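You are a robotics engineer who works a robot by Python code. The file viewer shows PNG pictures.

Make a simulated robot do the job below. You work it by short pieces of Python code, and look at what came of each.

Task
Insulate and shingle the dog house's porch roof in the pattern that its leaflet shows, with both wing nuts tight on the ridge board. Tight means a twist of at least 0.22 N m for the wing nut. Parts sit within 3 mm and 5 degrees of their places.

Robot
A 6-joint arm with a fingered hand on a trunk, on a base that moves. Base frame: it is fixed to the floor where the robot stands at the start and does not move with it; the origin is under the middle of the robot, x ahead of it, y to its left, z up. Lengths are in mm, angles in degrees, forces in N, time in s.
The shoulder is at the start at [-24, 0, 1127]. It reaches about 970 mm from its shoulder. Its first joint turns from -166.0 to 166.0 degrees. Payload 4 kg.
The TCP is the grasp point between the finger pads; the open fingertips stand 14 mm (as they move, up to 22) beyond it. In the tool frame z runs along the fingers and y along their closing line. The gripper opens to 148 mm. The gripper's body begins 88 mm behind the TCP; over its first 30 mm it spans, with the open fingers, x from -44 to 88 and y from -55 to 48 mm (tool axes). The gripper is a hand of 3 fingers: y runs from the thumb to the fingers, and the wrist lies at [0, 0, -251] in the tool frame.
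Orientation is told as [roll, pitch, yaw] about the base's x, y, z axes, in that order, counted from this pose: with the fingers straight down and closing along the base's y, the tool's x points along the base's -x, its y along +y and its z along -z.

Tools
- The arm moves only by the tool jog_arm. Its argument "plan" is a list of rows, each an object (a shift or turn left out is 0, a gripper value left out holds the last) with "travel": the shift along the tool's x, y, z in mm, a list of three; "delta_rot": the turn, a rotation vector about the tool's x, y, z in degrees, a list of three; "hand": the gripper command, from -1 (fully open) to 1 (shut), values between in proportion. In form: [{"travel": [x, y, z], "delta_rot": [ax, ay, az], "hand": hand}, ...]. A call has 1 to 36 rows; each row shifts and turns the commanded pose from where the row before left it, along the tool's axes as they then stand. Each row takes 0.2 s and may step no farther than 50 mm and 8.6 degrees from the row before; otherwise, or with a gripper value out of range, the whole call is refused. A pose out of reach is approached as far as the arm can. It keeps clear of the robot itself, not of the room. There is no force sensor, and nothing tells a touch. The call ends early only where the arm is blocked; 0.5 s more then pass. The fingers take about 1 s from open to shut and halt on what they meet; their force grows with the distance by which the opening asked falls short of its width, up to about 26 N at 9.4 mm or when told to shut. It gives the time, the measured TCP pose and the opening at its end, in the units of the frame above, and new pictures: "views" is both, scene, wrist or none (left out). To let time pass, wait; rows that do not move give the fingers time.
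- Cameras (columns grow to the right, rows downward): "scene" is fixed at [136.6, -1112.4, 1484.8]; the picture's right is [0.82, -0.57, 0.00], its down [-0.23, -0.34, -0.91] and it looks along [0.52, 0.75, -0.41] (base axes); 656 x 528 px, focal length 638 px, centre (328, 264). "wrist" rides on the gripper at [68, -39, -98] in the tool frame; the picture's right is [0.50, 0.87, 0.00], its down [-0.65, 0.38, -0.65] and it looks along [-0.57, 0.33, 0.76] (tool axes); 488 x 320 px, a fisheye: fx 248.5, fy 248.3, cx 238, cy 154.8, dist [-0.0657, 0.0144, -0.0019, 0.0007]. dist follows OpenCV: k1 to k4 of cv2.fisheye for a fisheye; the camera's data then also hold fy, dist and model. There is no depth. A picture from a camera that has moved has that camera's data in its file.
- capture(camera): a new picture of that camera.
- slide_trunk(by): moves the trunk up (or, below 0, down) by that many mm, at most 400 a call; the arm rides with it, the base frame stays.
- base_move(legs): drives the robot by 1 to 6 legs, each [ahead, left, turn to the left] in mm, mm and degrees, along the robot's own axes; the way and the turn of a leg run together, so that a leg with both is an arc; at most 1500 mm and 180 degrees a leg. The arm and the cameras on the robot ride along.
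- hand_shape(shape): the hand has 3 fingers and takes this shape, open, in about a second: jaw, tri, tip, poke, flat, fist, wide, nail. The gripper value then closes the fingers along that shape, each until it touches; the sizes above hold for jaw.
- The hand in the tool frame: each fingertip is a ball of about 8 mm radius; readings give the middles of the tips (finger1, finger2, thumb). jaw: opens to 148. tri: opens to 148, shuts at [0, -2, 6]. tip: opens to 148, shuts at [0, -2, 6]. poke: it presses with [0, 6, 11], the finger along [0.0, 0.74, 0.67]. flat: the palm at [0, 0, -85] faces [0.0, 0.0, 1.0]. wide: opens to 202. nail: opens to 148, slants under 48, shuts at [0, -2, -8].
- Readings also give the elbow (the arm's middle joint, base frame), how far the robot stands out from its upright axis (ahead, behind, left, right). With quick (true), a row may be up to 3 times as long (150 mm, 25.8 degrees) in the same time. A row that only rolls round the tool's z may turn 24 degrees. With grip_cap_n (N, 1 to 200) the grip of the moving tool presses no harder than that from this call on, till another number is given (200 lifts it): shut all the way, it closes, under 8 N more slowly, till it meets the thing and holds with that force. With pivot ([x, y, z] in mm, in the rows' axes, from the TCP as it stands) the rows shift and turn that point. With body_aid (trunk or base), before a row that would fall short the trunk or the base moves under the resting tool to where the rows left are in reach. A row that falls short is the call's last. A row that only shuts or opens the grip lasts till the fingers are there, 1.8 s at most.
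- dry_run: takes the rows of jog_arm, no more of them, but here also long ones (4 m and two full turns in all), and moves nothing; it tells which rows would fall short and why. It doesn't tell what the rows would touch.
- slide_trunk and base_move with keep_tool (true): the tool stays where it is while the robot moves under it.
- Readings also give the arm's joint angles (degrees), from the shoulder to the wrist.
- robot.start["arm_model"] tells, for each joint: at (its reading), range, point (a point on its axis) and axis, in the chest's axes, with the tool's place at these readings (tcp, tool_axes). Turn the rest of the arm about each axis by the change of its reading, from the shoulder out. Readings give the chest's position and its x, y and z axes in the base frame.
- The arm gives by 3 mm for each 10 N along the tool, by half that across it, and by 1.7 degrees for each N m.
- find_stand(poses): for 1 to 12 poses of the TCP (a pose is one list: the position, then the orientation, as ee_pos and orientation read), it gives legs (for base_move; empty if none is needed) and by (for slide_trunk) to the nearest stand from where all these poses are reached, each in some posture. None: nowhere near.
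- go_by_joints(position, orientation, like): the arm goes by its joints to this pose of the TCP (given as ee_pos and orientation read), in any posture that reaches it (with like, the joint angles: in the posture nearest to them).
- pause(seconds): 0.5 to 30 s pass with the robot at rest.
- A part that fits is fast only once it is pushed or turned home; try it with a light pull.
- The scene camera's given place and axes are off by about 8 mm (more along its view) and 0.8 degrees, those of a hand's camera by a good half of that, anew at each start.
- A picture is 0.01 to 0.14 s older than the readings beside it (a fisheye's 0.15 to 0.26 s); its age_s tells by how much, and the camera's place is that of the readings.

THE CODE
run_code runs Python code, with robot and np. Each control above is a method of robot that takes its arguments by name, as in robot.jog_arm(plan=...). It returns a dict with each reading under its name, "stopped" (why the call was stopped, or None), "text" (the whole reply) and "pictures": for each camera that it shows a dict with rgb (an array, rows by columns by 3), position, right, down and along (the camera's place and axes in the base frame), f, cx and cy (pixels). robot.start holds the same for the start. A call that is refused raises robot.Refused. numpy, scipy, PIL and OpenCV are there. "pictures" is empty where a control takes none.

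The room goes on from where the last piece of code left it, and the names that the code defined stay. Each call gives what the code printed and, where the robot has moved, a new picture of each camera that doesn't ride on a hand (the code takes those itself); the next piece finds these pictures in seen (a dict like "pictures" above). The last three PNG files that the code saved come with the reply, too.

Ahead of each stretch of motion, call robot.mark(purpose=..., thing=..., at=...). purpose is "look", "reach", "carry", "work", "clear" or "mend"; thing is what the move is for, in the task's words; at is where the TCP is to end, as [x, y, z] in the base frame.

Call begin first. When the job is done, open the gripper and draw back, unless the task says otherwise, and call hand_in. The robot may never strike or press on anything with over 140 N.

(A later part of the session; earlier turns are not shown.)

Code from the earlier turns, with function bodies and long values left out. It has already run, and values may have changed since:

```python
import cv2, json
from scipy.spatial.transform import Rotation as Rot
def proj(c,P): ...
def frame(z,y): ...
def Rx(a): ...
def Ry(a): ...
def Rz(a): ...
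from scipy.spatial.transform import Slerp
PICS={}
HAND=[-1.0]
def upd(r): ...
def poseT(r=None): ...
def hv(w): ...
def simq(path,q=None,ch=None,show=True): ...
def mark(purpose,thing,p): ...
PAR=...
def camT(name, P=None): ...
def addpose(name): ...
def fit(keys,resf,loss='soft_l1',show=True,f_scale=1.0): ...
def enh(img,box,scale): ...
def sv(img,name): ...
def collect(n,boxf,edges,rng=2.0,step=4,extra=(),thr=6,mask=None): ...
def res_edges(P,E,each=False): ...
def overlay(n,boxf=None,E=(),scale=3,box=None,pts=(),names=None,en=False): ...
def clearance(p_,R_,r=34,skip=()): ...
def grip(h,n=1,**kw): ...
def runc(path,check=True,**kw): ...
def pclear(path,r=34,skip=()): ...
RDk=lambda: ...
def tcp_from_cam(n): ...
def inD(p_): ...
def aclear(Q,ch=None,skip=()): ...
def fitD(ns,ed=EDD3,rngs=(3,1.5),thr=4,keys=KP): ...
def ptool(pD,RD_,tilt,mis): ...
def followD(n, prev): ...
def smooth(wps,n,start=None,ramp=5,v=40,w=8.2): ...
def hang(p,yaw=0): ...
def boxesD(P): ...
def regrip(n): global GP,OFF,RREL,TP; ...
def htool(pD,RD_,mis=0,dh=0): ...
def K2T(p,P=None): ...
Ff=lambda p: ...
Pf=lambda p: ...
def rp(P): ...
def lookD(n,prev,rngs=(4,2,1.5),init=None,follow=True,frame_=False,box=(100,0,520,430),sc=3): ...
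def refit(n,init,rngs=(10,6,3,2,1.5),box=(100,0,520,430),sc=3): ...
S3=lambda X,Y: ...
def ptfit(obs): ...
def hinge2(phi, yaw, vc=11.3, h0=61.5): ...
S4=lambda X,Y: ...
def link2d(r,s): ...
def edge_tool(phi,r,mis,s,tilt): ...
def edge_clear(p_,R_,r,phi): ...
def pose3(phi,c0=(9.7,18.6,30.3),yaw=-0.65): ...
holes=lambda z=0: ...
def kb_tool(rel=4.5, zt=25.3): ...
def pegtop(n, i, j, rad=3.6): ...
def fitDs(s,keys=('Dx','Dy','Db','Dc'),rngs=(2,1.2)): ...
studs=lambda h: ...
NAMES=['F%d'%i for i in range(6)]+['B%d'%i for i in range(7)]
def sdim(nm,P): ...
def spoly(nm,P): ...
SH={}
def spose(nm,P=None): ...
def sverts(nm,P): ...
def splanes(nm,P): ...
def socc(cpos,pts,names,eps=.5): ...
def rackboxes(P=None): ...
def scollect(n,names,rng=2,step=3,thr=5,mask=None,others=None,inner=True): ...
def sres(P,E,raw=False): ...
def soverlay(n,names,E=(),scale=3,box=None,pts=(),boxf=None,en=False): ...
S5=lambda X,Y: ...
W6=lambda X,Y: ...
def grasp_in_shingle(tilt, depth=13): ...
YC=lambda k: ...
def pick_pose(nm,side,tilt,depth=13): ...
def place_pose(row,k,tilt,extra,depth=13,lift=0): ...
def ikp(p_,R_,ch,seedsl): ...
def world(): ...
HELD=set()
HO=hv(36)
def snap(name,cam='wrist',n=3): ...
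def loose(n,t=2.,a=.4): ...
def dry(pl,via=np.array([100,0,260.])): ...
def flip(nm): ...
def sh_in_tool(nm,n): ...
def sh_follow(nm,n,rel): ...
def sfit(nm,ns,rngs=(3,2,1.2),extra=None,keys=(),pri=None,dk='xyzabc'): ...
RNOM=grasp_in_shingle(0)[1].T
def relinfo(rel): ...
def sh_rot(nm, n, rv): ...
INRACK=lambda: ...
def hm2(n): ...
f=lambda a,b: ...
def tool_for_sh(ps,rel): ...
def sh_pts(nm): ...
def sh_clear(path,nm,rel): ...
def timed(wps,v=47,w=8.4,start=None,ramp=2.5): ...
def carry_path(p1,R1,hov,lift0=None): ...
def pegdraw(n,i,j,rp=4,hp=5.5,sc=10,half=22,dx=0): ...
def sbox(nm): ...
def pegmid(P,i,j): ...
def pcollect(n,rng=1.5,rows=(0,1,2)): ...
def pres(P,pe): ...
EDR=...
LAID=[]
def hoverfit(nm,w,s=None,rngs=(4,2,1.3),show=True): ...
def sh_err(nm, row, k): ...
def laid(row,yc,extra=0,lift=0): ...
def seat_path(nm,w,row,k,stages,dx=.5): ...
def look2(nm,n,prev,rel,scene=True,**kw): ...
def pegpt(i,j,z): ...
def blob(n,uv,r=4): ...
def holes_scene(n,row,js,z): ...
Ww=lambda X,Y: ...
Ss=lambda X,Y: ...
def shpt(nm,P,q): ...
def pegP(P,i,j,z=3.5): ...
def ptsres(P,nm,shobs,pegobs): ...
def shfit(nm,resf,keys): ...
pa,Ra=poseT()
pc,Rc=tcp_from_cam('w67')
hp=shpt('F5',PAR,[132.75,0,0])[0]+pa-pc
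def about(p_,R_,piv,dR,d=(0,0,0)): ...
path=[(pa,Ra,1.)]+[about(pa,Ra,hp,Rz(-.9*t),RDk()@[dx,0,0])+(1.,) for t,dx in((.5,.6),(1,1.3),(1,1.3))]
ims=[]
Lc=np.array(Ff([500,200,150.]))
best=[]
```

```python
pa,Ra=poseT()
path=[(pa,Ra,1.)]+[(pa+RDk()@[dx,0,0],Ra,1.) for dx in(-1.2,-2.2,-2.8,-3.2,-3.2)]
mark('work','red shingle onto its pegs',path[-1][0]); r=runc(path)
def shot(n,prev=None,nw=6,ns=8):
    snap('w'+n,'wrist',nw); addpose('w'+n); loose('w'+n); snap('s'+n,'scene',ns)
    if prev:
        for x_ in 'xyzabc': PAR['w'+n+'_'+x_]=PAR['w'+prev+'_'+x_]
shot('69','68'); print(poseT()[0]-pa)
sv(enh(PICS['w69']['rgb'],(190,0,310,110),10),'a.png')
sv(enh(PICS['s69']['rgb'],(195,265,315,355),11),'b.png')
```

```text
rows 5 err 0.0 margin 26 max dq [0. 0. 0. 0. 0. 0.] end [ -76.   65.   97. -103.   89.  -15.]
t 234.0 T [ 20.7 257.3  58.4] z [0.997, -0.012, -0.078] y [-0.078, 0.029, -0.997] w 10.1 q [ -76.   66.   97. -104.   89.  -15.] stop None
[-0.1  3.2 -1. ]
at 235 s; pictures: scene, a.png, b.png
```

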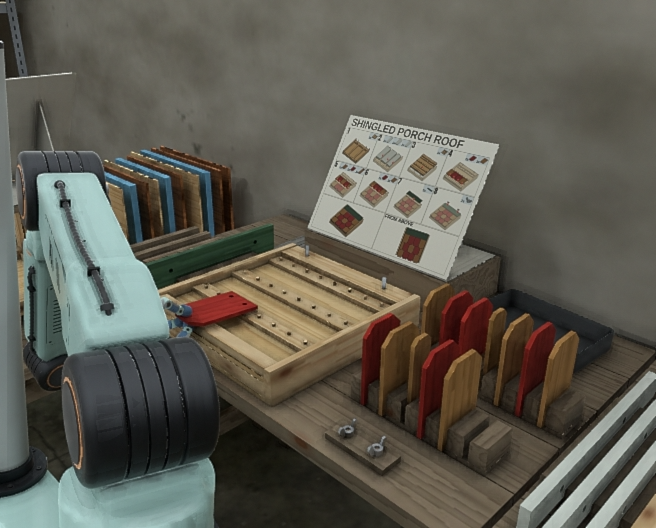

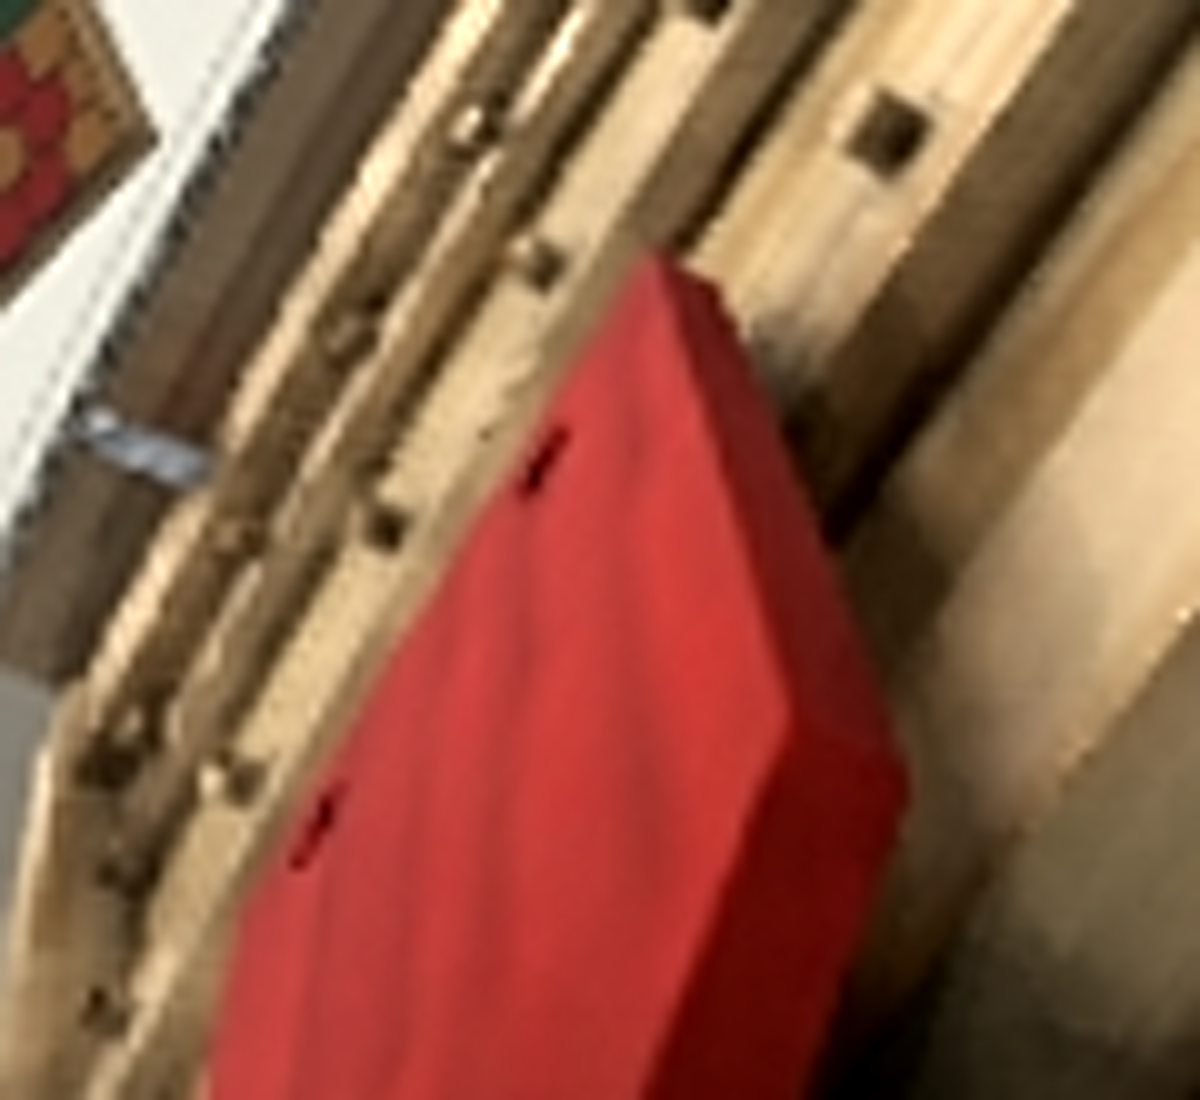

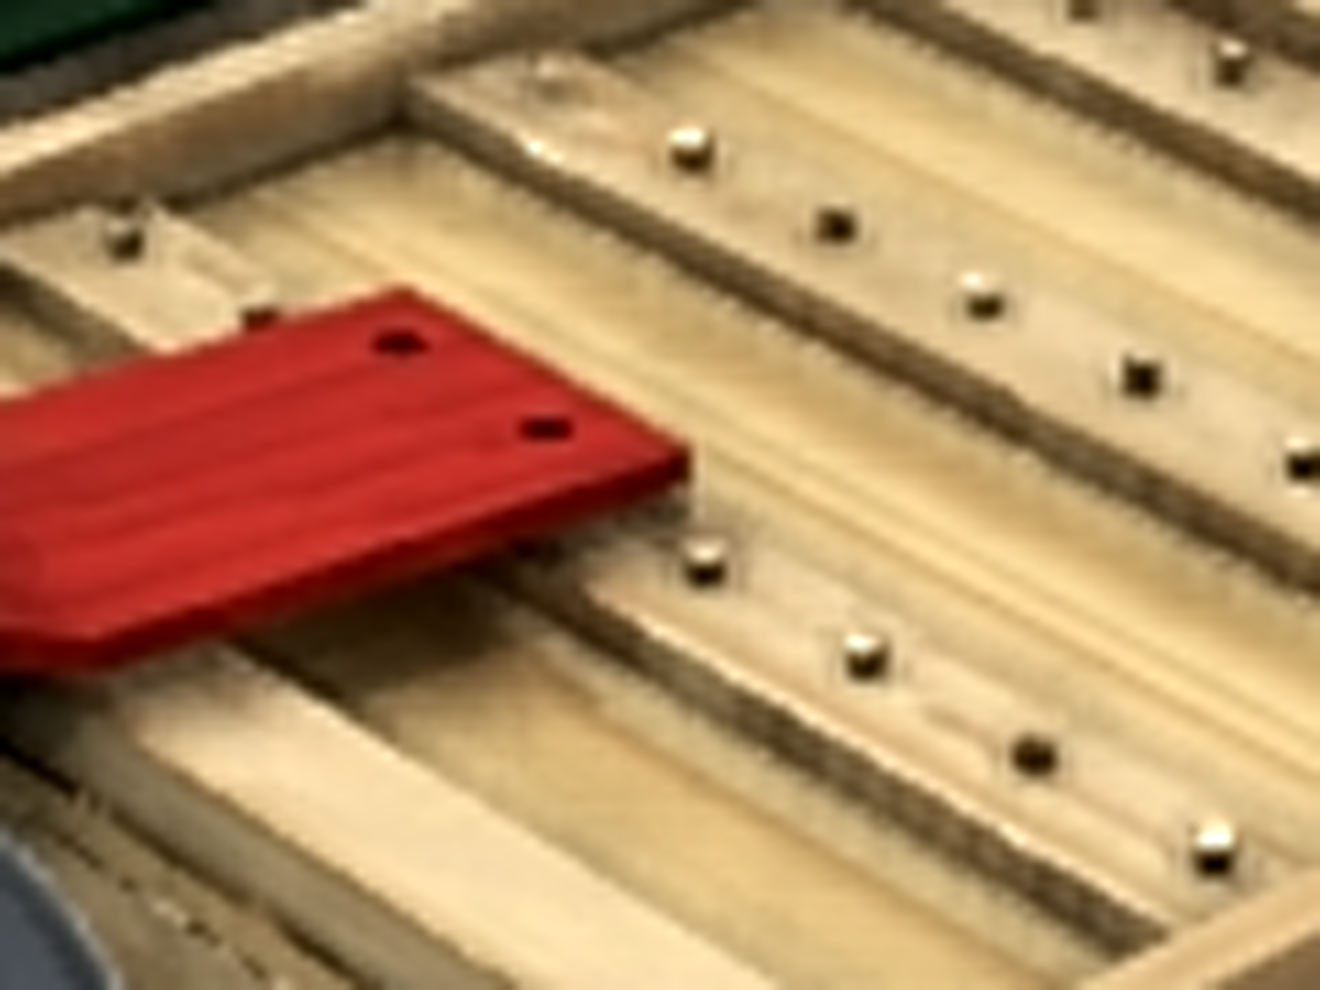

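```python
def regw(w,rngs=(2.5,1.5)):
    wk=[w+'_'+x for x in 'xyzabc']
    for rng in rngs:
        ex=[sbox(k) for k in NAMES]; Ed=collect(w,boxesD,EDR,rng,thr=4,extra=ex); pe=pcollect(w,rng); El=scollect(w,LAID,rng,thr=5,inner=False)
        fit(wk,lambda P:np.r_[res_edges(P,Ed),pres(P,pe),sres(P,El)*.5],show=False)
    return Ed
for w in ['w63','w64','w65','w66','w67','w68','w69']:
    if w in('w68','w69'):
        pr='w%d'%(int(w[1:])-1); a0=tcp_from_cam(pr)[0]; a1=tcp_from_cam(w)[0]
        for x_,d_ in zip('xyz',a0-a1): PAR[w+'_'+x_]+=d_
    if w>='w67': Ed=regw(w)
    pc,Rc=tcp_from_cam(w); tips=PICS[w]['tips']
    print(w,'tcp in deck',inD(pc).round(1),'reading',inD(PICS[w]['pose'][0]).round(1),'finger',inD(pc+Rc@tips[0]).round(1),inD(pc+Rc@tips[1]).round(1),tips[0],tips[2])
print(boxesD(PAR).keys()); print(EDR)
sv(overlay('w69',boxesD,Ed,3),'a.png')
sv(enh(PICS['w69']['rgb'],(170,90,330,230),8),'b.png')
```

```text
w63 tcp in deck [-11.3 225.8  50.5] reading [-10.6 225.9  52.6] finger [ -8.5 219.9  44.3] [ -7.4 229.9  44.5] [5.9 6.  3.2] [ -0.6 -12.4   5.3]
w64 tcp in deck [ -9.8 227.1  29.2] reading [ -9.4 227.5  30. ] finger [ -6.4 221.4  23. ] [ -7.4 232.4  24. ] [5.9 6.  3.2] [ -0.6 -12.4   5.3]
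w65 tcp in deck [ -9.6 224.8  28.2] reading [ -9.7 225.9  30.4] finger [ -6.2 219.1  22. ] [ -7.3 230.1  23. ] [5.9 6.  3.2] [ -0.6 -12.4   5.3]
w66 tcp in deck [ -9.5 223.7  34.9] reading [ -7.1 224.9  36.3] finger [ -6.4 218.2  27.8] [ -7.1 229.2  28.2] [5.8 6.6 3.6] [ -0.6 -12.4   5.3]
w67 tcp in deck [ -9.3 224.7  34.7] reading [ -7.1 224.9  36.3] finger [ -6.1 219.1  27.7] [ -6.8 230.1  28.1] [5.8 6.6 3.6] [ -0.6 -12.4   5.3]
w68 tcp in deck [ -9.  225.6  35.1] reading [ -8.  225.7  36.6] finger [ -6.6 218.9  29.8] [ -6.4 231.   28.4] [6.8 4.9 2.8] [ -0.6 -12.4   5.3]
w69 tcp in deck [ -9.1 226.8  34.7] reading [ -8.1 228.8  35.6] finger [ -6.7 220.2  29.4] [ -6.6 232.2  28. ] [6.8 4.9 2.8] [ -0.6 -12.4   5.3]
dict_keys(['sideR', 'sideL', 'railF', 'railB', 'raf2', 'raf1', 'ridge', 'sheet', 'kb', 'eave', 'bat0', 'bat1', 'bat2'])
{'eave': 'v01 v11', 'bat0': 'v01 v11', 'bat1': 'v01 v11', 'bat2': 'v01', 'kb': 'v01 v11', 'sideL': 'u01 u11 v01 h00 h01', 'sideR': 'u01 u11 v01 h00 h01', 'ridge': 'u01 h00 h10'}
at 235 s; pictures: a.png, b.png
```

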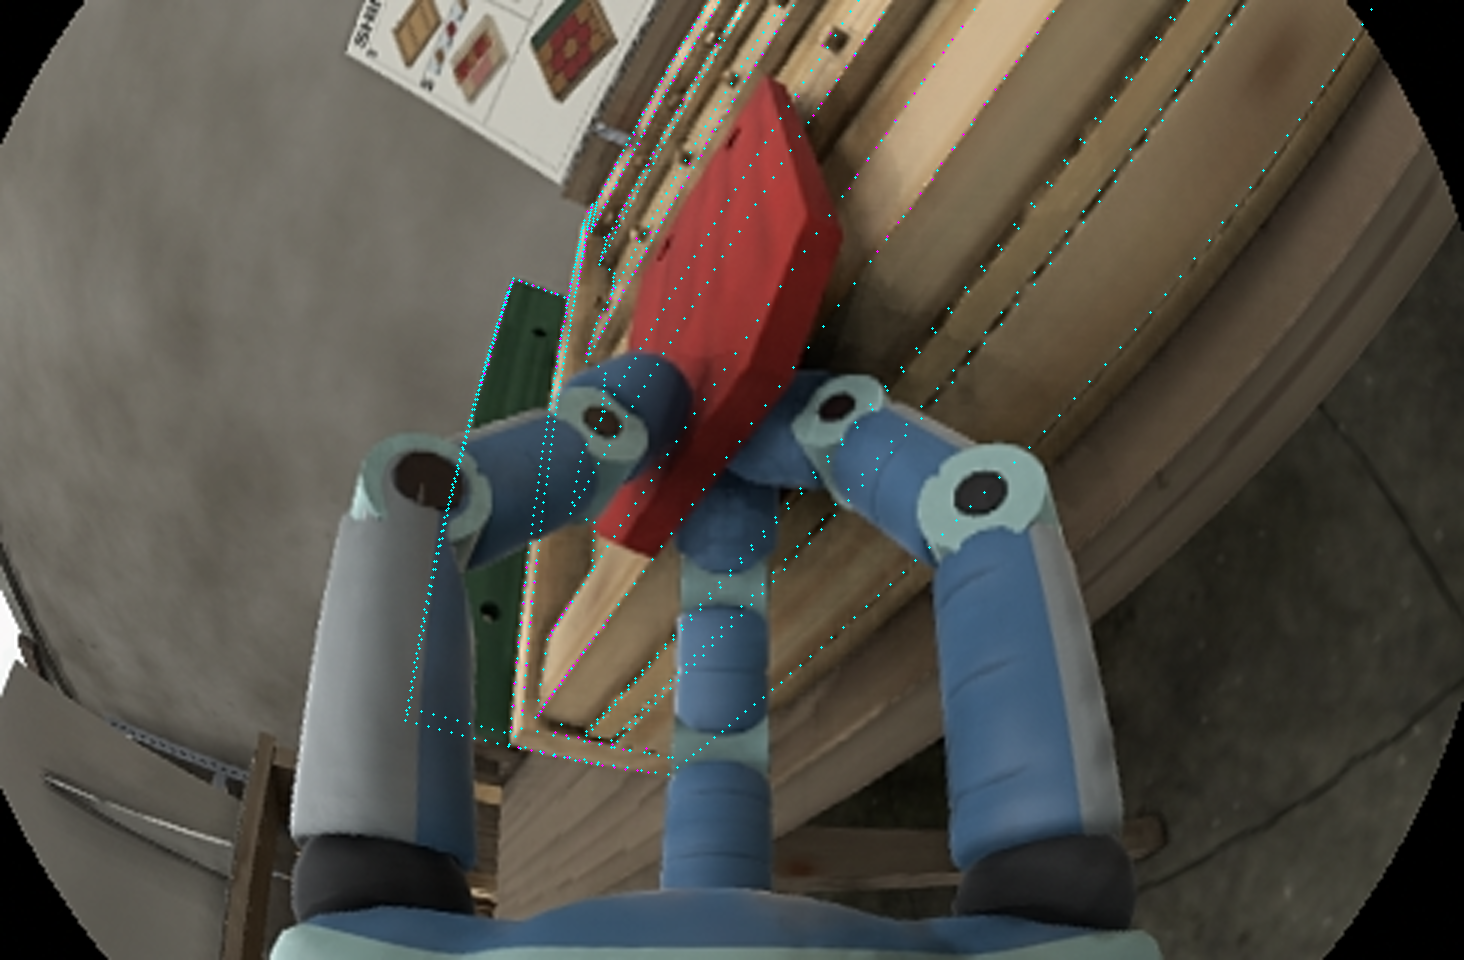

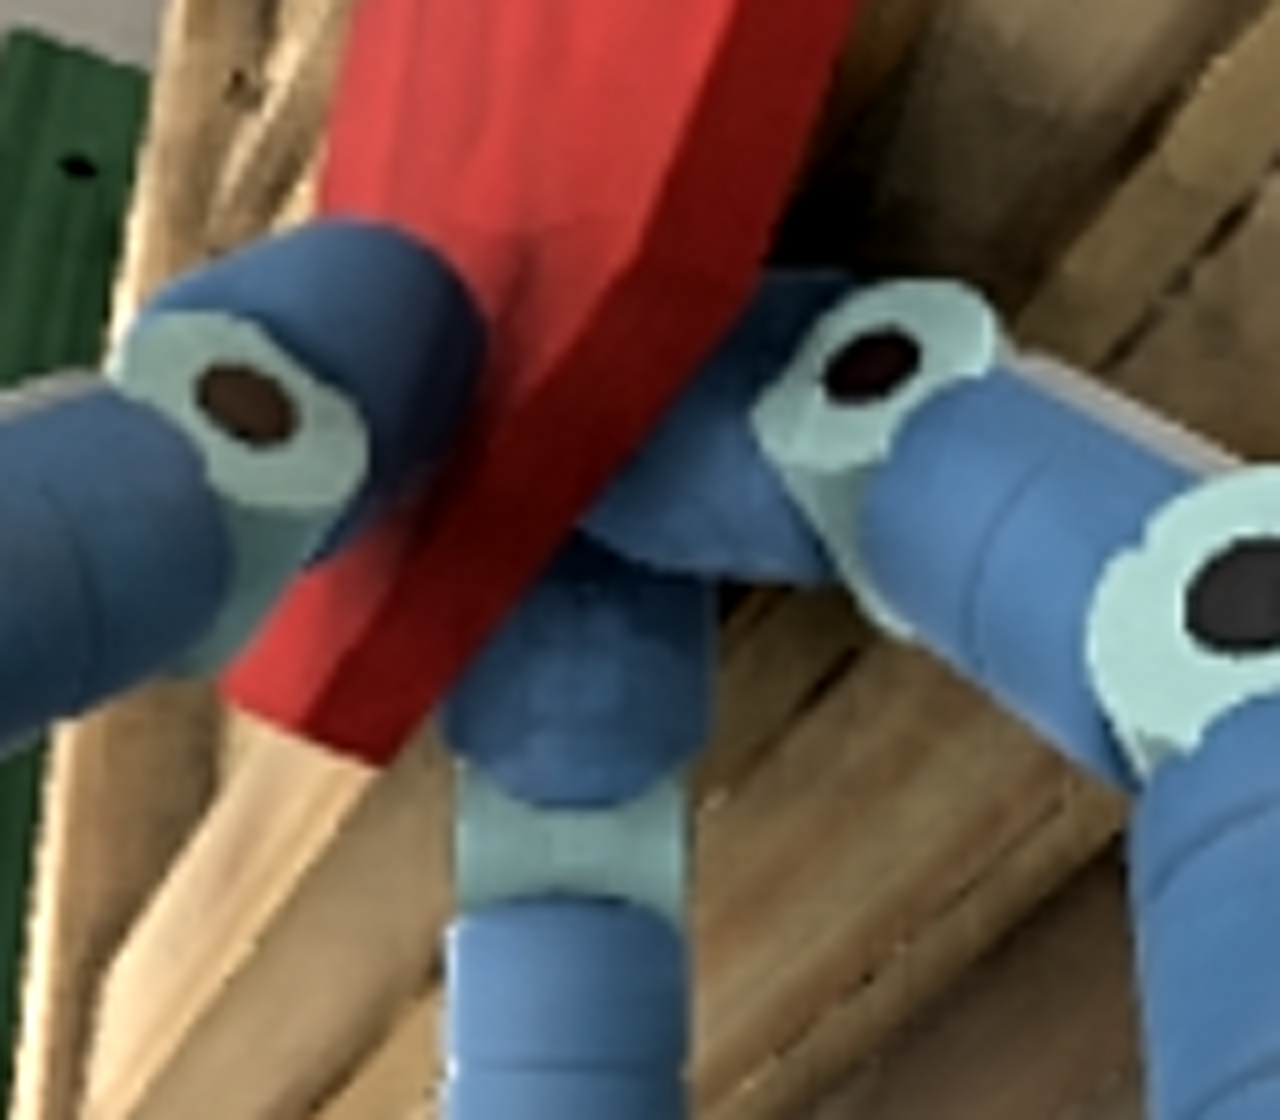

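```python
pa,Ra=poseT(); pc,Rc=tcp_from_cam('w69'); hp=shpt('F5',PAR,[132.75,0,0])[0]+pa-pc
RyD=lambda a:RDk()@Ry(a)@RDk().T
path=[(pa,Ra,1.)]+[about(pa,Ra,hp,RyD(4.8*t),RDk()@[dx,0,0])+(1.,) for t,dx in((.35,0),(.75,0),(1,.2),(1,1.),(1,1.7),(1,2.3))]
print(path[-1][0]-pa)
mark('work','red shingle onto its pegs',path[-1][0]); r=runc(path)
shot('70','69'); print(poseT()[0]-pa); Ed=regw('w70',(4,2.5,1.5)); pc,Rc=tcp_from_cam('w70'); print(inD(pc),PICS['w70']['tips'])
sv(enh(PICS['w70']['rgb'],(190,0,310,110),10),'a.png')
sv(enh(PICS['s70']['rgb'],(195,265,315,355),11),'b.png')
```

```text
[ 3.6 -0.1 10.4]
rows 6 err 0.2 margin 26 max dq [0. 2. 1. 1. 2. 1.] end [ -75.   61.   99. -102.   84.  -17.]
t 236.0 T [ 24.  255.7  68.4] z [0.988, -0.009, -0.156] y [-0.156, 0.031, -0.987] w 10.0 q [ -76.   62.   99. -103.   84.  -17.] stop None
[ 3.3 -1.5 10.1]
[ -6.2 226.6  44.3] [[  6.8   4.9   2.8]
 [ -5.2   6.6   3.1]
 [ -0.6 -12.4   5.3]]
at 236 s; pictures: scene, a.png, b.png
```

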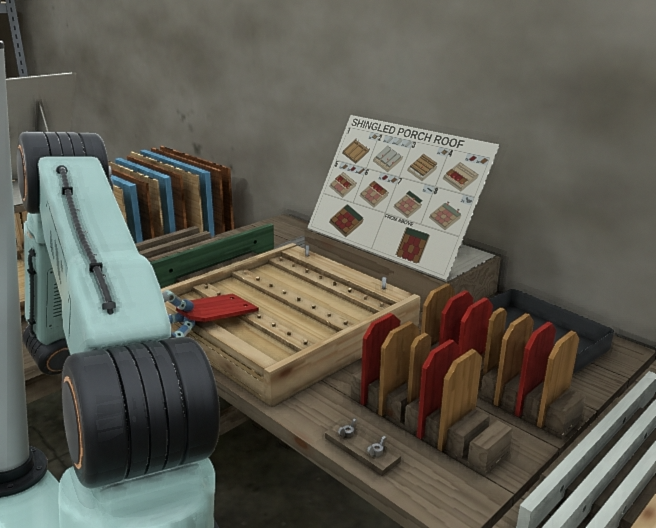

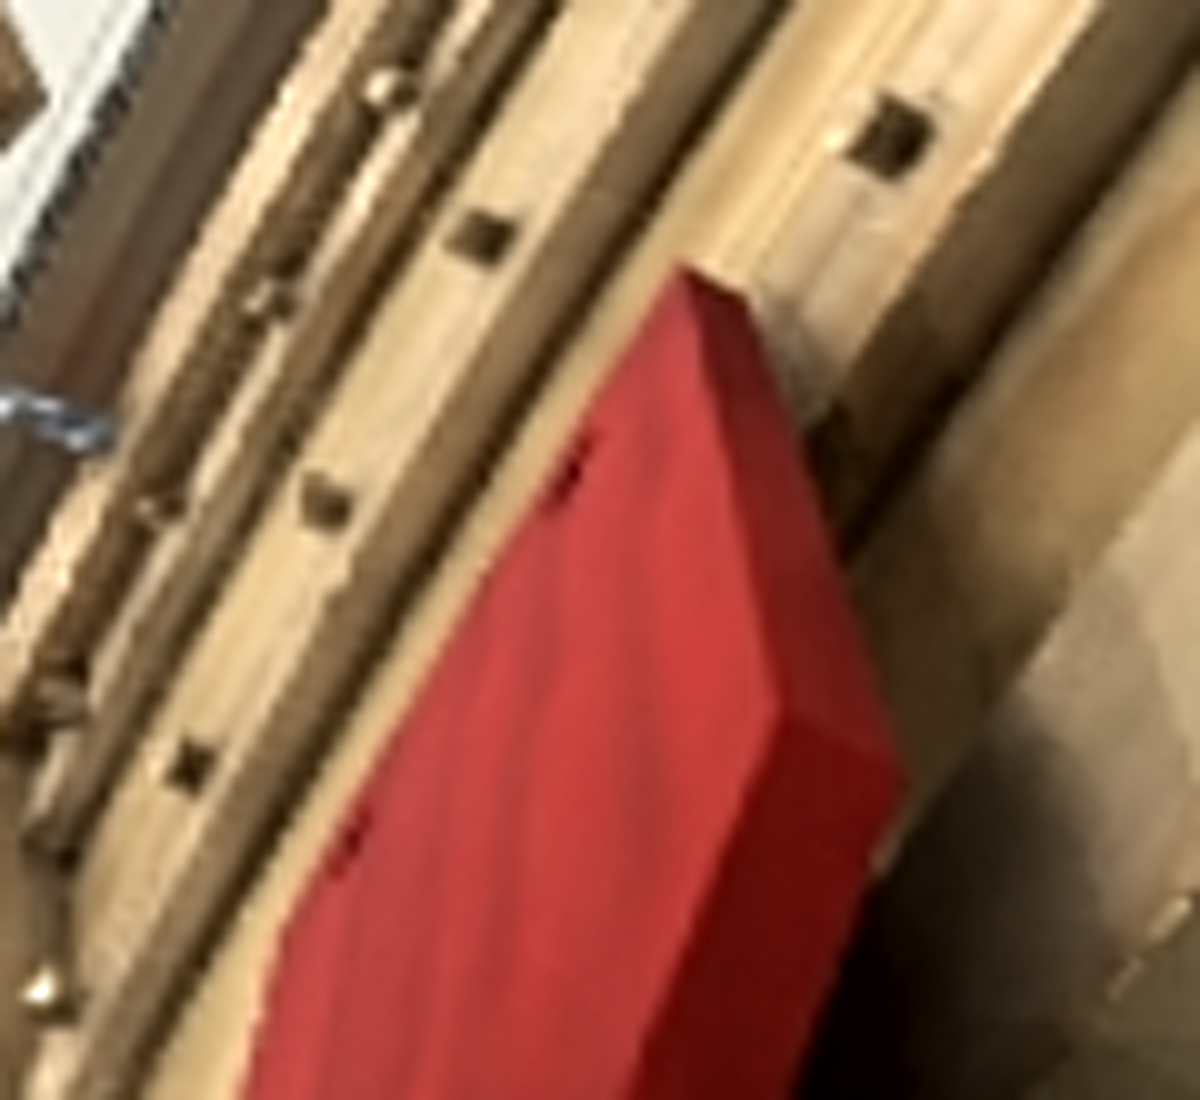

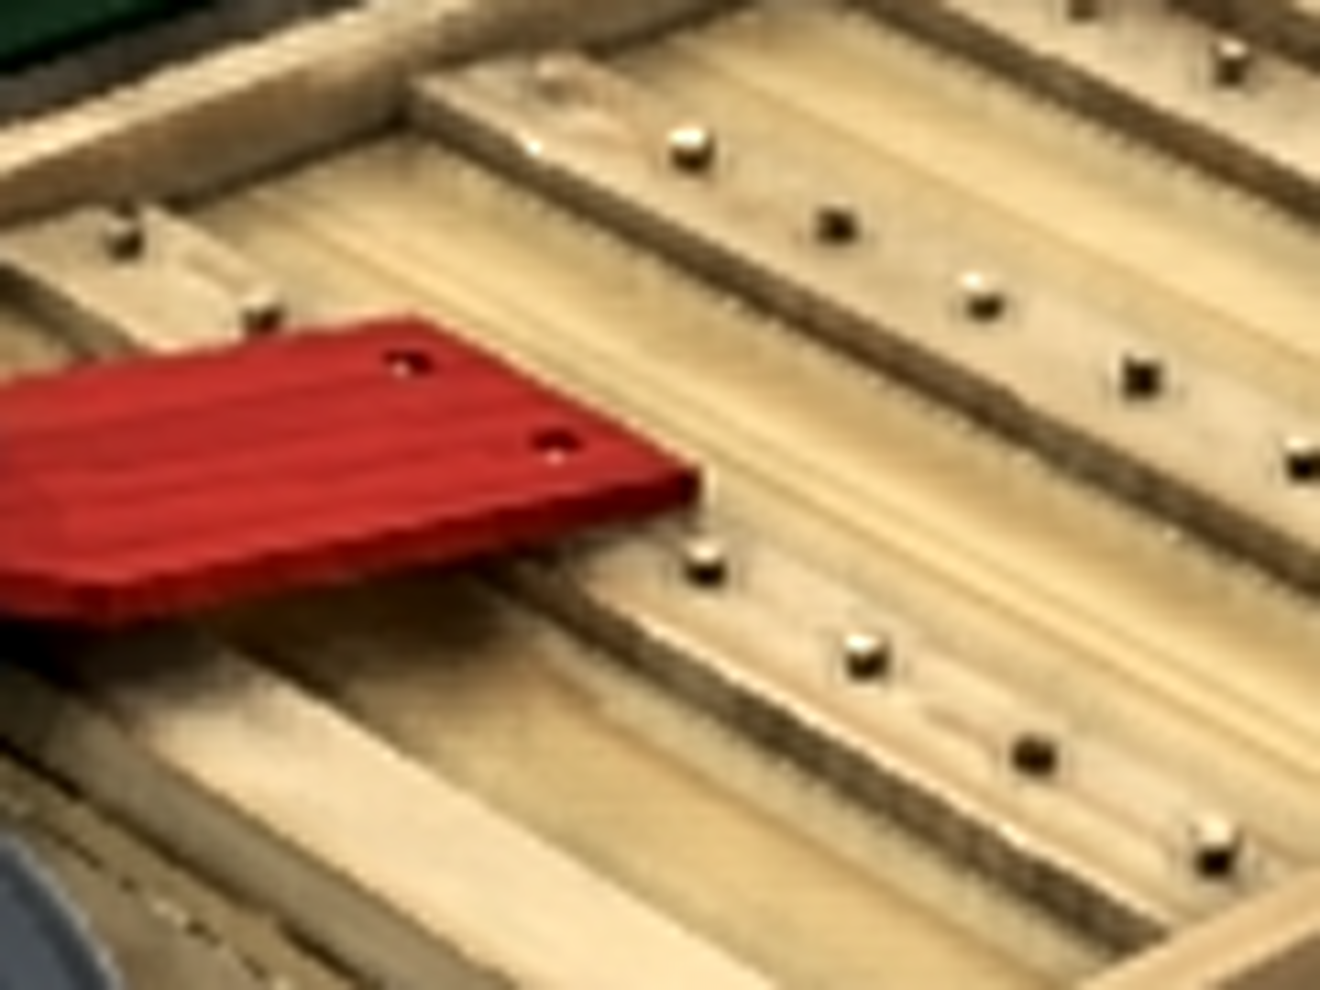

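```python
print(HELD,LAID,RNOM, HO)
def ori(psi,th): return Rz(psi)@Ry(th)@frame([1,0,0],[0,0,-1])
def release_rows(row):
    pa,Ra=poseT(); ex=RDk()@[1,0,0]; up=np.array([0,0,1.])
    st=[(0,0,17),(4,0,24),(10,-2.5,30),(18,-5,36),(30,-4,36)] if row==0 else [(0,0,15),(4,.3,16),(10,.8,16),(18,1.4,16),(30,4,22)]
    return [(pa,Ra,1.)]+[(pa-b*ex+h*up,Ra,hv(w)) for b,h,w in st]
OFFP=np.array([.1,-1.9,-1.0])
def travel_to_pick(p0,R0_,nm,depth=12,hov=42):
    pp,Rp=pick_pose(nm,-1,0,depth); ph=pp-OFFP+[0,0,hov]; sl=Slerp([0,1],Rot.from_matrix([R0_,Rp])); r=lambda t:sl(t).as_matrix()
    a=p0+[-14,-22,45]; mid=np.array([.55*a[0]+.45*ph[0]-15,.5*a[1]+.5*ph[1],215.]); top=ph+[-8,22,42]
    return [(a,r(.08),HO),(mid,r(.6),HO),(top,r(.97),HO),(ph,Rp,HO)]
rp=release_rows(0); h0=HAND[0]; HAND[0]=rp[-1][2]
tp=timed(travel_to_pick(rp[-1][0],rp[-1][1],'F4'),start=rp[-1][:2],ramp=1.6); HAND[0]=h0
path=rp+tp[1:]; Q,e=simq(path)
SHsave=SH['F5']; SH['F5']=laid(0,YC(1)); HELD.discard('F5')
for p_,R_,h in path[4:]: print(p_.round(),clearance(p_,R_,26)[:2])
print(Q.round())
```

```text
{'F5'} [] [[ 0. -1.  0.]
 [ 0.  0. -1.]
 [ 1.  0.  0.]] 0.5135135135135135
rows 22 err 0.2 margin 22 max dq [10.  8.  7. 10.  6. 13.] end [  4.  19. 101.   1.  53. -94.]
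[  6. 256.  63.] (-5.5, 'F5')
[ -6. 256.  64.] (6.3, 'F5')
[-11. 251.  77.] (11.8, 'F5')
[-20. 232. 112.] (40.2, 'F5')
[-18. 207. 134.] (60.8, 'F5')
[-12. 178. 154.] (80.3, 'F5')
[ -3. 146. 172.] (102.8, 'eave')
[  8. 111. 187.] (114.3, 'eave')
[ 21.  75. 200.] (124.3, 'eave')
[ 34.  38. 209.] (128.0, 'sideR')
[ 48.   1. 214.] (124.1, 'F0')
[ 63. -39. 216.] (96.4, 'F0')
[ 83. -79. 218.] (78.4, 'F0')
[ 104. -118.  219.] (64.7, 'F0')
[ 125. -156.  220.] (63.3, 'F1')
[ 146. -195.  221.] (65.6, 'F2')
[ 164. -230.  221.] (63.3, 'F3')
[ 172. -253.  193.] (37.7, 'F3')
[ 174. -258.  179.] (26.4, 'F4')
[[ -76.   61.   99. -103.   84.  -17.]
 [ -76.   61.   99. -103.   84.  -17.]
 [ -76.   61.  100. -102.   84.  -17.]
 [ -77.   62.  100. -102.   85.  -16.]
 [ -77.   62.  100. -101.   85.  -16.]
 [ -79.   62.  100. -100.   85.  -15.]
 [ -80.   60.  102.  -97.   85.  -15.]
 [ -81.   52.  106.  -91.   82.  -15.]
 [ -80.   46.  109.  -85.   79.  -13.]
 [ -78.   39.  113.  -81.   75.  -13.]
 [ -75.   32.  116.  -77.   71.  -13.]
 [ -72.   25.  120.  -73.   67.  -14.]
 [ -67.   19.  122.  -68.   62.  -17.]
 [ -60.   13.  124.  -64.   58.  -21.]
 [ -53.    8.  125.  -58.   53.  -27.]
 [ -44.    5.  125.  -51.   48.  -36.]
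 [ -35.    3.  124.  -42.   45.  -47.]
 [ -25.    3.  121.  -32.   43.  -59.]
 [ -16.    5.  117.  -22.   44.  -72.]
 [  -8.    8.  111.  -12.   48.  -83.]
 [  -0.   12.  103.   -3.   54.  -90.]
 [   4.   17.  101.    0.   54.  -94.]
 [   4.   19.  101.    1.   53.  -94.]]
at 236 s; pictures: none, as the robot has not moved
```

```python
mark('clear','red shingle',rp[-1][0]); r=runc(rp)
mark('reach','tan shingle',tp[-1][0]); r=runc(tp)
LAID.append('F5'); shot('71')
sv(enh(PICS['s71']['rgb'],(165,255,315,365),9),'b.png')
sv(soverlay('w71',[n for n in NAMES if n not in LAID],scale=3),'a.png')
```

```text
rows 5 err 0.2 margin 30 max dq [1. 0. 0. 1. 0. 0.] end [ -79.   62.  100. -100.   85.  -15.]
t 238.3 T [ -6.6 254.9  65.8] z [0.988, -0.007, -0.156] y [-0.156, 0.033, -0.987] w 35.9 q [ -79.   62.  100. -100.   85.  -16.] stop None
rows 17 err 0.1 margin 22 max dq [10.  8.  7. 10.  6. 13.] end [  4.  19. 101.   1.  53. -94.]
t 242.2 T [ 175.8 -258.   179.2] z [-0.007, 0.005, -1.0] y [0.002, 1.0, 0.005] w 35.8 q [  5.  20. 100.   1.  53. -95.] stop None
at 243 s; pictures: scene, b.png, a.png
```

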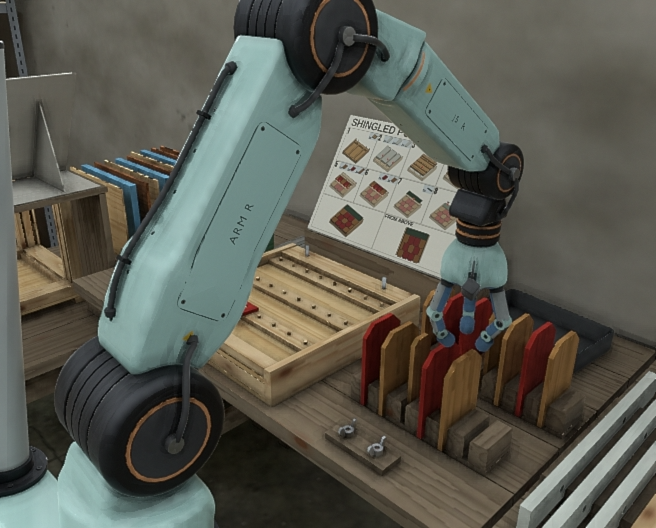

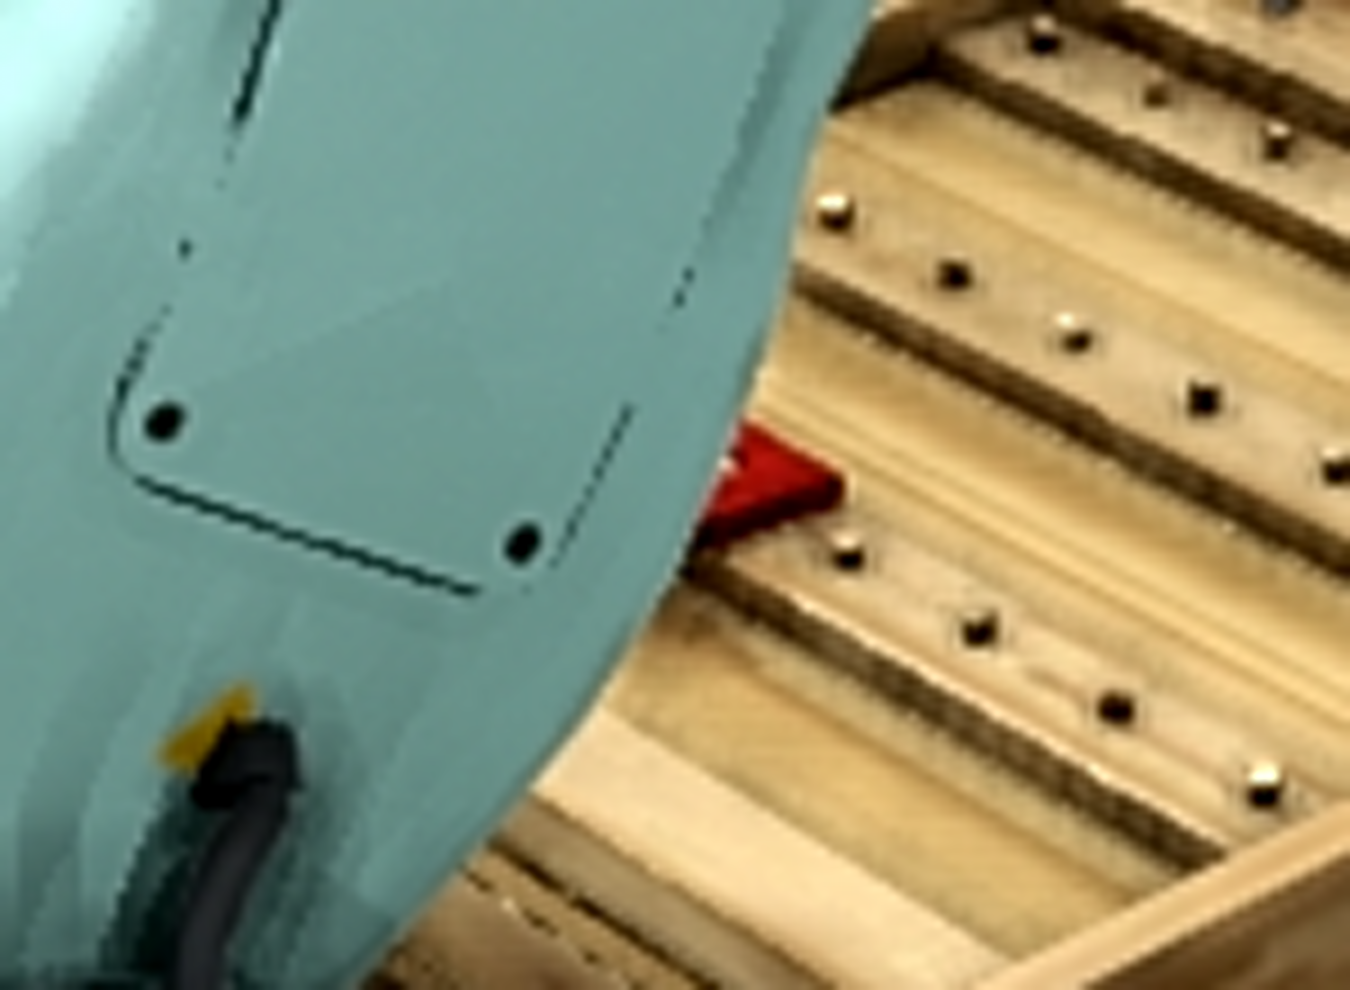

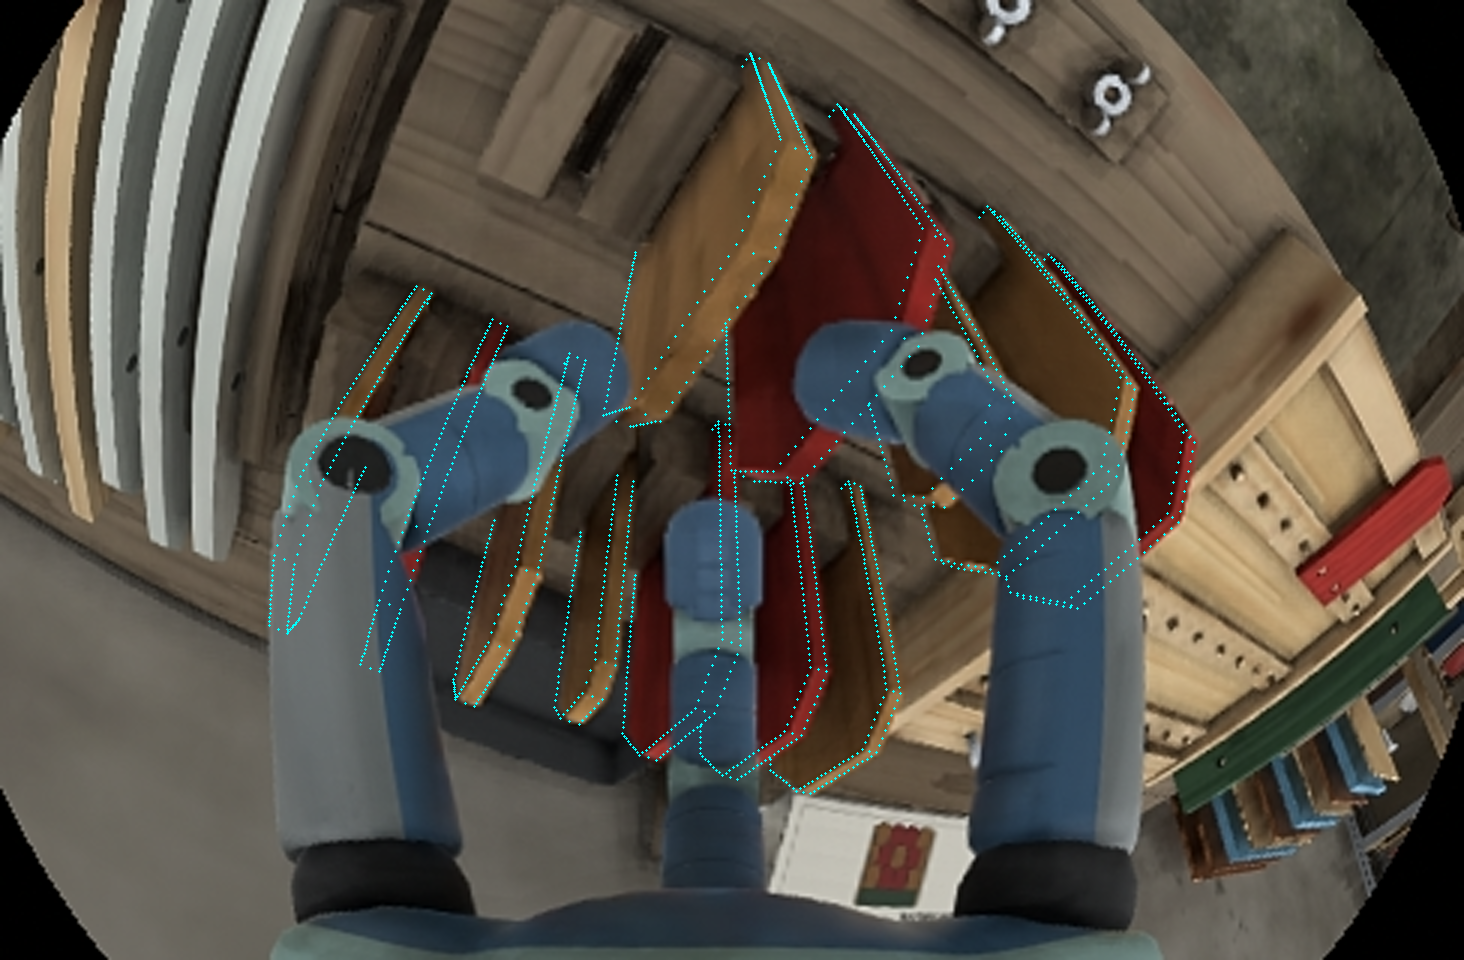

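```python
def regrack(w,nm):
    wk=[w+'_'+x for x in 'xyzabc']; names=[n for n in NAMES if n not in LAID and n not in HELD]
    for x_,d_ in zip('xyz',OFFP): PAR[w+'_'+x_]=d_*.5
    for rng in(3,2,1.3):
        E=scollect(w,names,rng,thr=5); fit(wk,lambda P:sres(P,E),show=False)
    r=sres(PAR,E,True); p0=spose(nm); print('reg',[round(PAR[k],2) for k in wk],len(r),round(r.std(),2))
    E1=sfit(nm,[w],rngs=(2,1.3),pri=dict(x=.3,y=1,z=1,a=.5,b=1,c=.5)); p1=spose(nm); print('tail moved',(p1[0]-p0[0]).round(1),np.degrees(Rot.from_matrix(p0[1].T@p1[1]).as_rotvec()).round(1))
    return E
def pick_path(w,nm,depth=12):
    pp,Rp=pick_pose(nm,-1,0,depth); pc,Rc=tcp_from_cam(w); pa,Ra=poseT(); tg=(pa+pp-pc,Rp@Rc.T@Ra); print('pick step',(pp-pc).round(1))
    sl=Slerp([0,1],Rot.from_matrix([Ra,tg[1]])); d=tg[0]-pa
    return [(pa,Ra,HAND[0])]+[(pa+d*[a,a,b],sl(a).as_matrix(),HAND[0]) for a,b in((.6,.25),(1,.65),(1,.92),(1,1))]
def relH(tilt=-6.2,t=(.5,-1.3,-6.4)): return np.array(t),Rx(tilt)@RNOM
OFFH=np.array([-.5,-.5,-1.5])
def carry2(p1,R1,hov):
    ph=hov[0]; p1=np.array(p1,float); z=hov[1][:,2]; ps1=np.degrees(np.arctan2(z[1],z[0])); th1=-np.degrees(np.arcsin(z[2]))
    o=lambda t,s=None:ori(-90+(ps1+90)*t,90+(th1-90)*(t if s is None else s))
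    top=np.array([p1[0]-12,p1[1]+2,300.]); mid=np.array([.5*top[0]+.5*ph[0]-10,.5*top[1]+.5*ph[1],268.]); q1=.5*top+.5*mid+[0,0,14]; pre=ph+[-8,-18,52]; q2=.5*mid+.5*pre+[0,0,14]
    return [(np.r_[p1[:2],p1[2]+55],R1),(top,o(.04,.08)),(q1,o(.3,.36)),(mid,o(.55,.62)),(q2,o(.8,.85)),(pre,o(.96,.98)),hov]
def hover_pose(row,k,rel,extra,lift=12.5):
    ps=laid(row,YC(k),extra,lift); pt,R_=tool_for_sh((ps[0]+RDk()@[.5,0,0],ps[1]),rel); return pt-OFFH,R_
E=regrack('w71','F4'); pk=pick_path('w71','F4'); simq(pk); print(pclear(pk,skip=('F4',)))
hov=hover_pose(0,3,relH(),6); HELD.add('F4'); h0=HAND[0]; HAND[0]=1.
cp=timed(carry2(pk[-1][0],pk[-1][1],hov),start=pk[-1][:2],ramp=2.2); HAND[0]=h0
Q,e=simq(pk+cp[1:]); 
for (p_,R_,h),sc in zip(cp,sh_clear(cp,'F4',relH(-4))): print(p_.round(),R_[:,0].round(2),clearance(p_,R_,10)[:2],sc)
print(aclear(Q)); HELD.discard('F4')
```

```text
reg [1.33, -1.41, 0.07, 0.07, 0.1, 0.02] 650 0.33
F4 n 98 rms 0.31
tail moved [ 0.5  0.2 -0.6] [-0.   0.   0.1]
pick step [ -2.    0.2 -43.2]
rows 4 err 0.2 margin 44 max dq [0. 1. 1. 0. 3. 0.] end [  4.  22. 103.   1.  47. -94.]
(3.7, 'F3', 8)
rows 26 err 0.2 margin 27 max dq [9. 7. 6. 8. 6. 7.] end [ -78.   71.   77. -101.   87.  -32.]
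[ 174. -258.  136.] [-1.  0. -0.] (8.9, 'F3') (-4.0, 'srack0')
[ 174. -258.  146.] [-1.  0. -0.] (12.9, 'F3') (-4.0, 'srack0')
[ 174. -258.  183.] [-1.  0. -0.] (34.7, 'F3') (7.1, 'srack0')
[ 172. -258.  230.] [-1. -0. -0.] (77.1, 'F3') (25.2, 'F3')
[ 168. -257.  276.] [-1. -0. -0.] (121.1, 'F3') (29.2, 'F3')
[ 159. -252.  300.] [-1.  -0.1 -0. ] (144.1, 'F3') (38.7, 'F3')
[ 150. -224.  300.] [-1.  -0.2 -0. ] (142.0, 'F3') (25.7, 'F3')
[ 140. -181.  299.] [-0.9 -0.3 -0. ] (141.7, 'F2') (20.8, 'F3')
[ 130. -137.  299.] [-0.9 -0.4 -0. ] (140.7, 'F1') (25.5, 'F2')
[120. -95. 298.] [-0.9 -0.5 -0. ] (139.7, 'F0') (31.0, 'F1')
[109. -55. 293.] [-0.8 -0.6 -0. ] (142.1, 'F0') (33.8, 'F1')
[ 98. -16. 284.] [-0.8 -0.6 -0. ] (150.9, 'F0') (34.0, 'F0')
[ 88.  23. 274.] [-0.7 -0.7 -0. ] (167.5, 'F0') (39.6, 'F0')
[ 78.  64. 263.] [-0.6 -0.8 -0. ] (191.2, 'F0') (68.3, 'F0')
[ 69. 103. 249.] [-0.5 -0.8 -0. ] (184.9, 'eave') (106.4, 'F0')
[ 60. 141. 233.] [-0.4 -0.9 -0. ] (159.1, 'F5') (118.5, 'sideR')
[ 51. 180. 215.] [-0.3 -0.9 -0. ] (135.1, 'F5') (123.9, 'F5')
[ 40. 222. 197.] [-0.3 -1.  -0. ] (113.7, 'F5') (106.4, 'F5')
[ 29. 262. 178.] [-0.2 -1.  -0. ] (96.0, 'F5') (93.0, 'F5')
[ 19. 301. 156.] [-0.1 -1.  -0. ] (76.3, 'F5') (76.7, 'F5')
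[ 16. 332. 121.] [-0.1 -1.  -0. ] (43.1, 'F5') (50.2, 'F5')
[ 22. 343.  86.] [-0. -1. -0.] (15.8, 'F5') (16.3, 'sideL')
[ 24. 345.  77.] [-0. -1. -0.] (12.9, 'F5') (7.7, 'sideL')
(188.2, 'F3', 13)
at 243 s; pictures: none, as the robot has not moved
```

```python
def do_pick(nm,pk,thing):
    mark('reach',thing,pk[-1][0]); runc(pk,check=False)
    r=grip(1.,grip_cap_n=12); t0=np.array(r['fingertips'])
    r=upd(robot.pause(seconds=.6)); print(r['width'],r['fingertips']); assert 6<r['width']<14,'grip?'
    flip(nm); HELD.add(nm)
def do_carry(nm,hov,thing):
    pa,Ra=poseT(); cp=timed(carry2(pa,Ra,hov),ramp=2.2); mark('carry',thing,hov[0]); return runc(cp)
do_pick('F4',pk,'tan shingle'); do_carry('F4',hov,'tan shingle')
shot('72'); Ed=regw('w72',(4,2.5,1.5)); sh_follow('F4','w72',relH()); print([round(PAR['w72_'+x_],2) for x_ in 'xyzabc'])
sv(soverlay('w72',['F4','F5'],[],boxf=boxesD,scale=5,box=(150,0,400,210)),'a.png'); sv(soverlay('s72',['F4','F5'],[],scale=9,box=(135,255,285,355)),'b.png')
```

```text
t 243.9 T [ 174.1 -256.9  137.5] z [0.002, -0.003, -1.0] y [0.0, 1.0, -0.003] w 35.8 q [  4.  22. 103.   0.  46. -94.] stop None
t 245.4 T [ 174.1 -256.9  137.5] z [0.002, -0.003, -1.0] y [0.002, 1.0, -0.003] w 7.7 q [  4.  22. 103.   0.  46. -94.] stop None
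[[6.3, 5.5, 5.4], [-9.1, 6.2, 5.0], [0.0, -13.0, 6.8]]
6.7 [[4.9, 5.0, 5.7], [-7.5, 5.3, 4.3], [-0.5, -12.9, 6.3]]
rows 22 err 0.1 margin 27 max dq [9. 7. 6. 8. 6. 7.] end [ -78.   71.   77. -101.   87.  -32.]
t 250.7 T [ 26.4 344.8  74.9] z [0.997, -0.024, -0.073] y [-0.073, 0.005, -0.997] w 6.6 q [ -78.   71.   76. -101.   87.  -32.] stop None
[-0.52, -0.58, -1.51, -0.12, -0.02, -0.17]
at 251 s; pictures: scene, a.png, b.png
```

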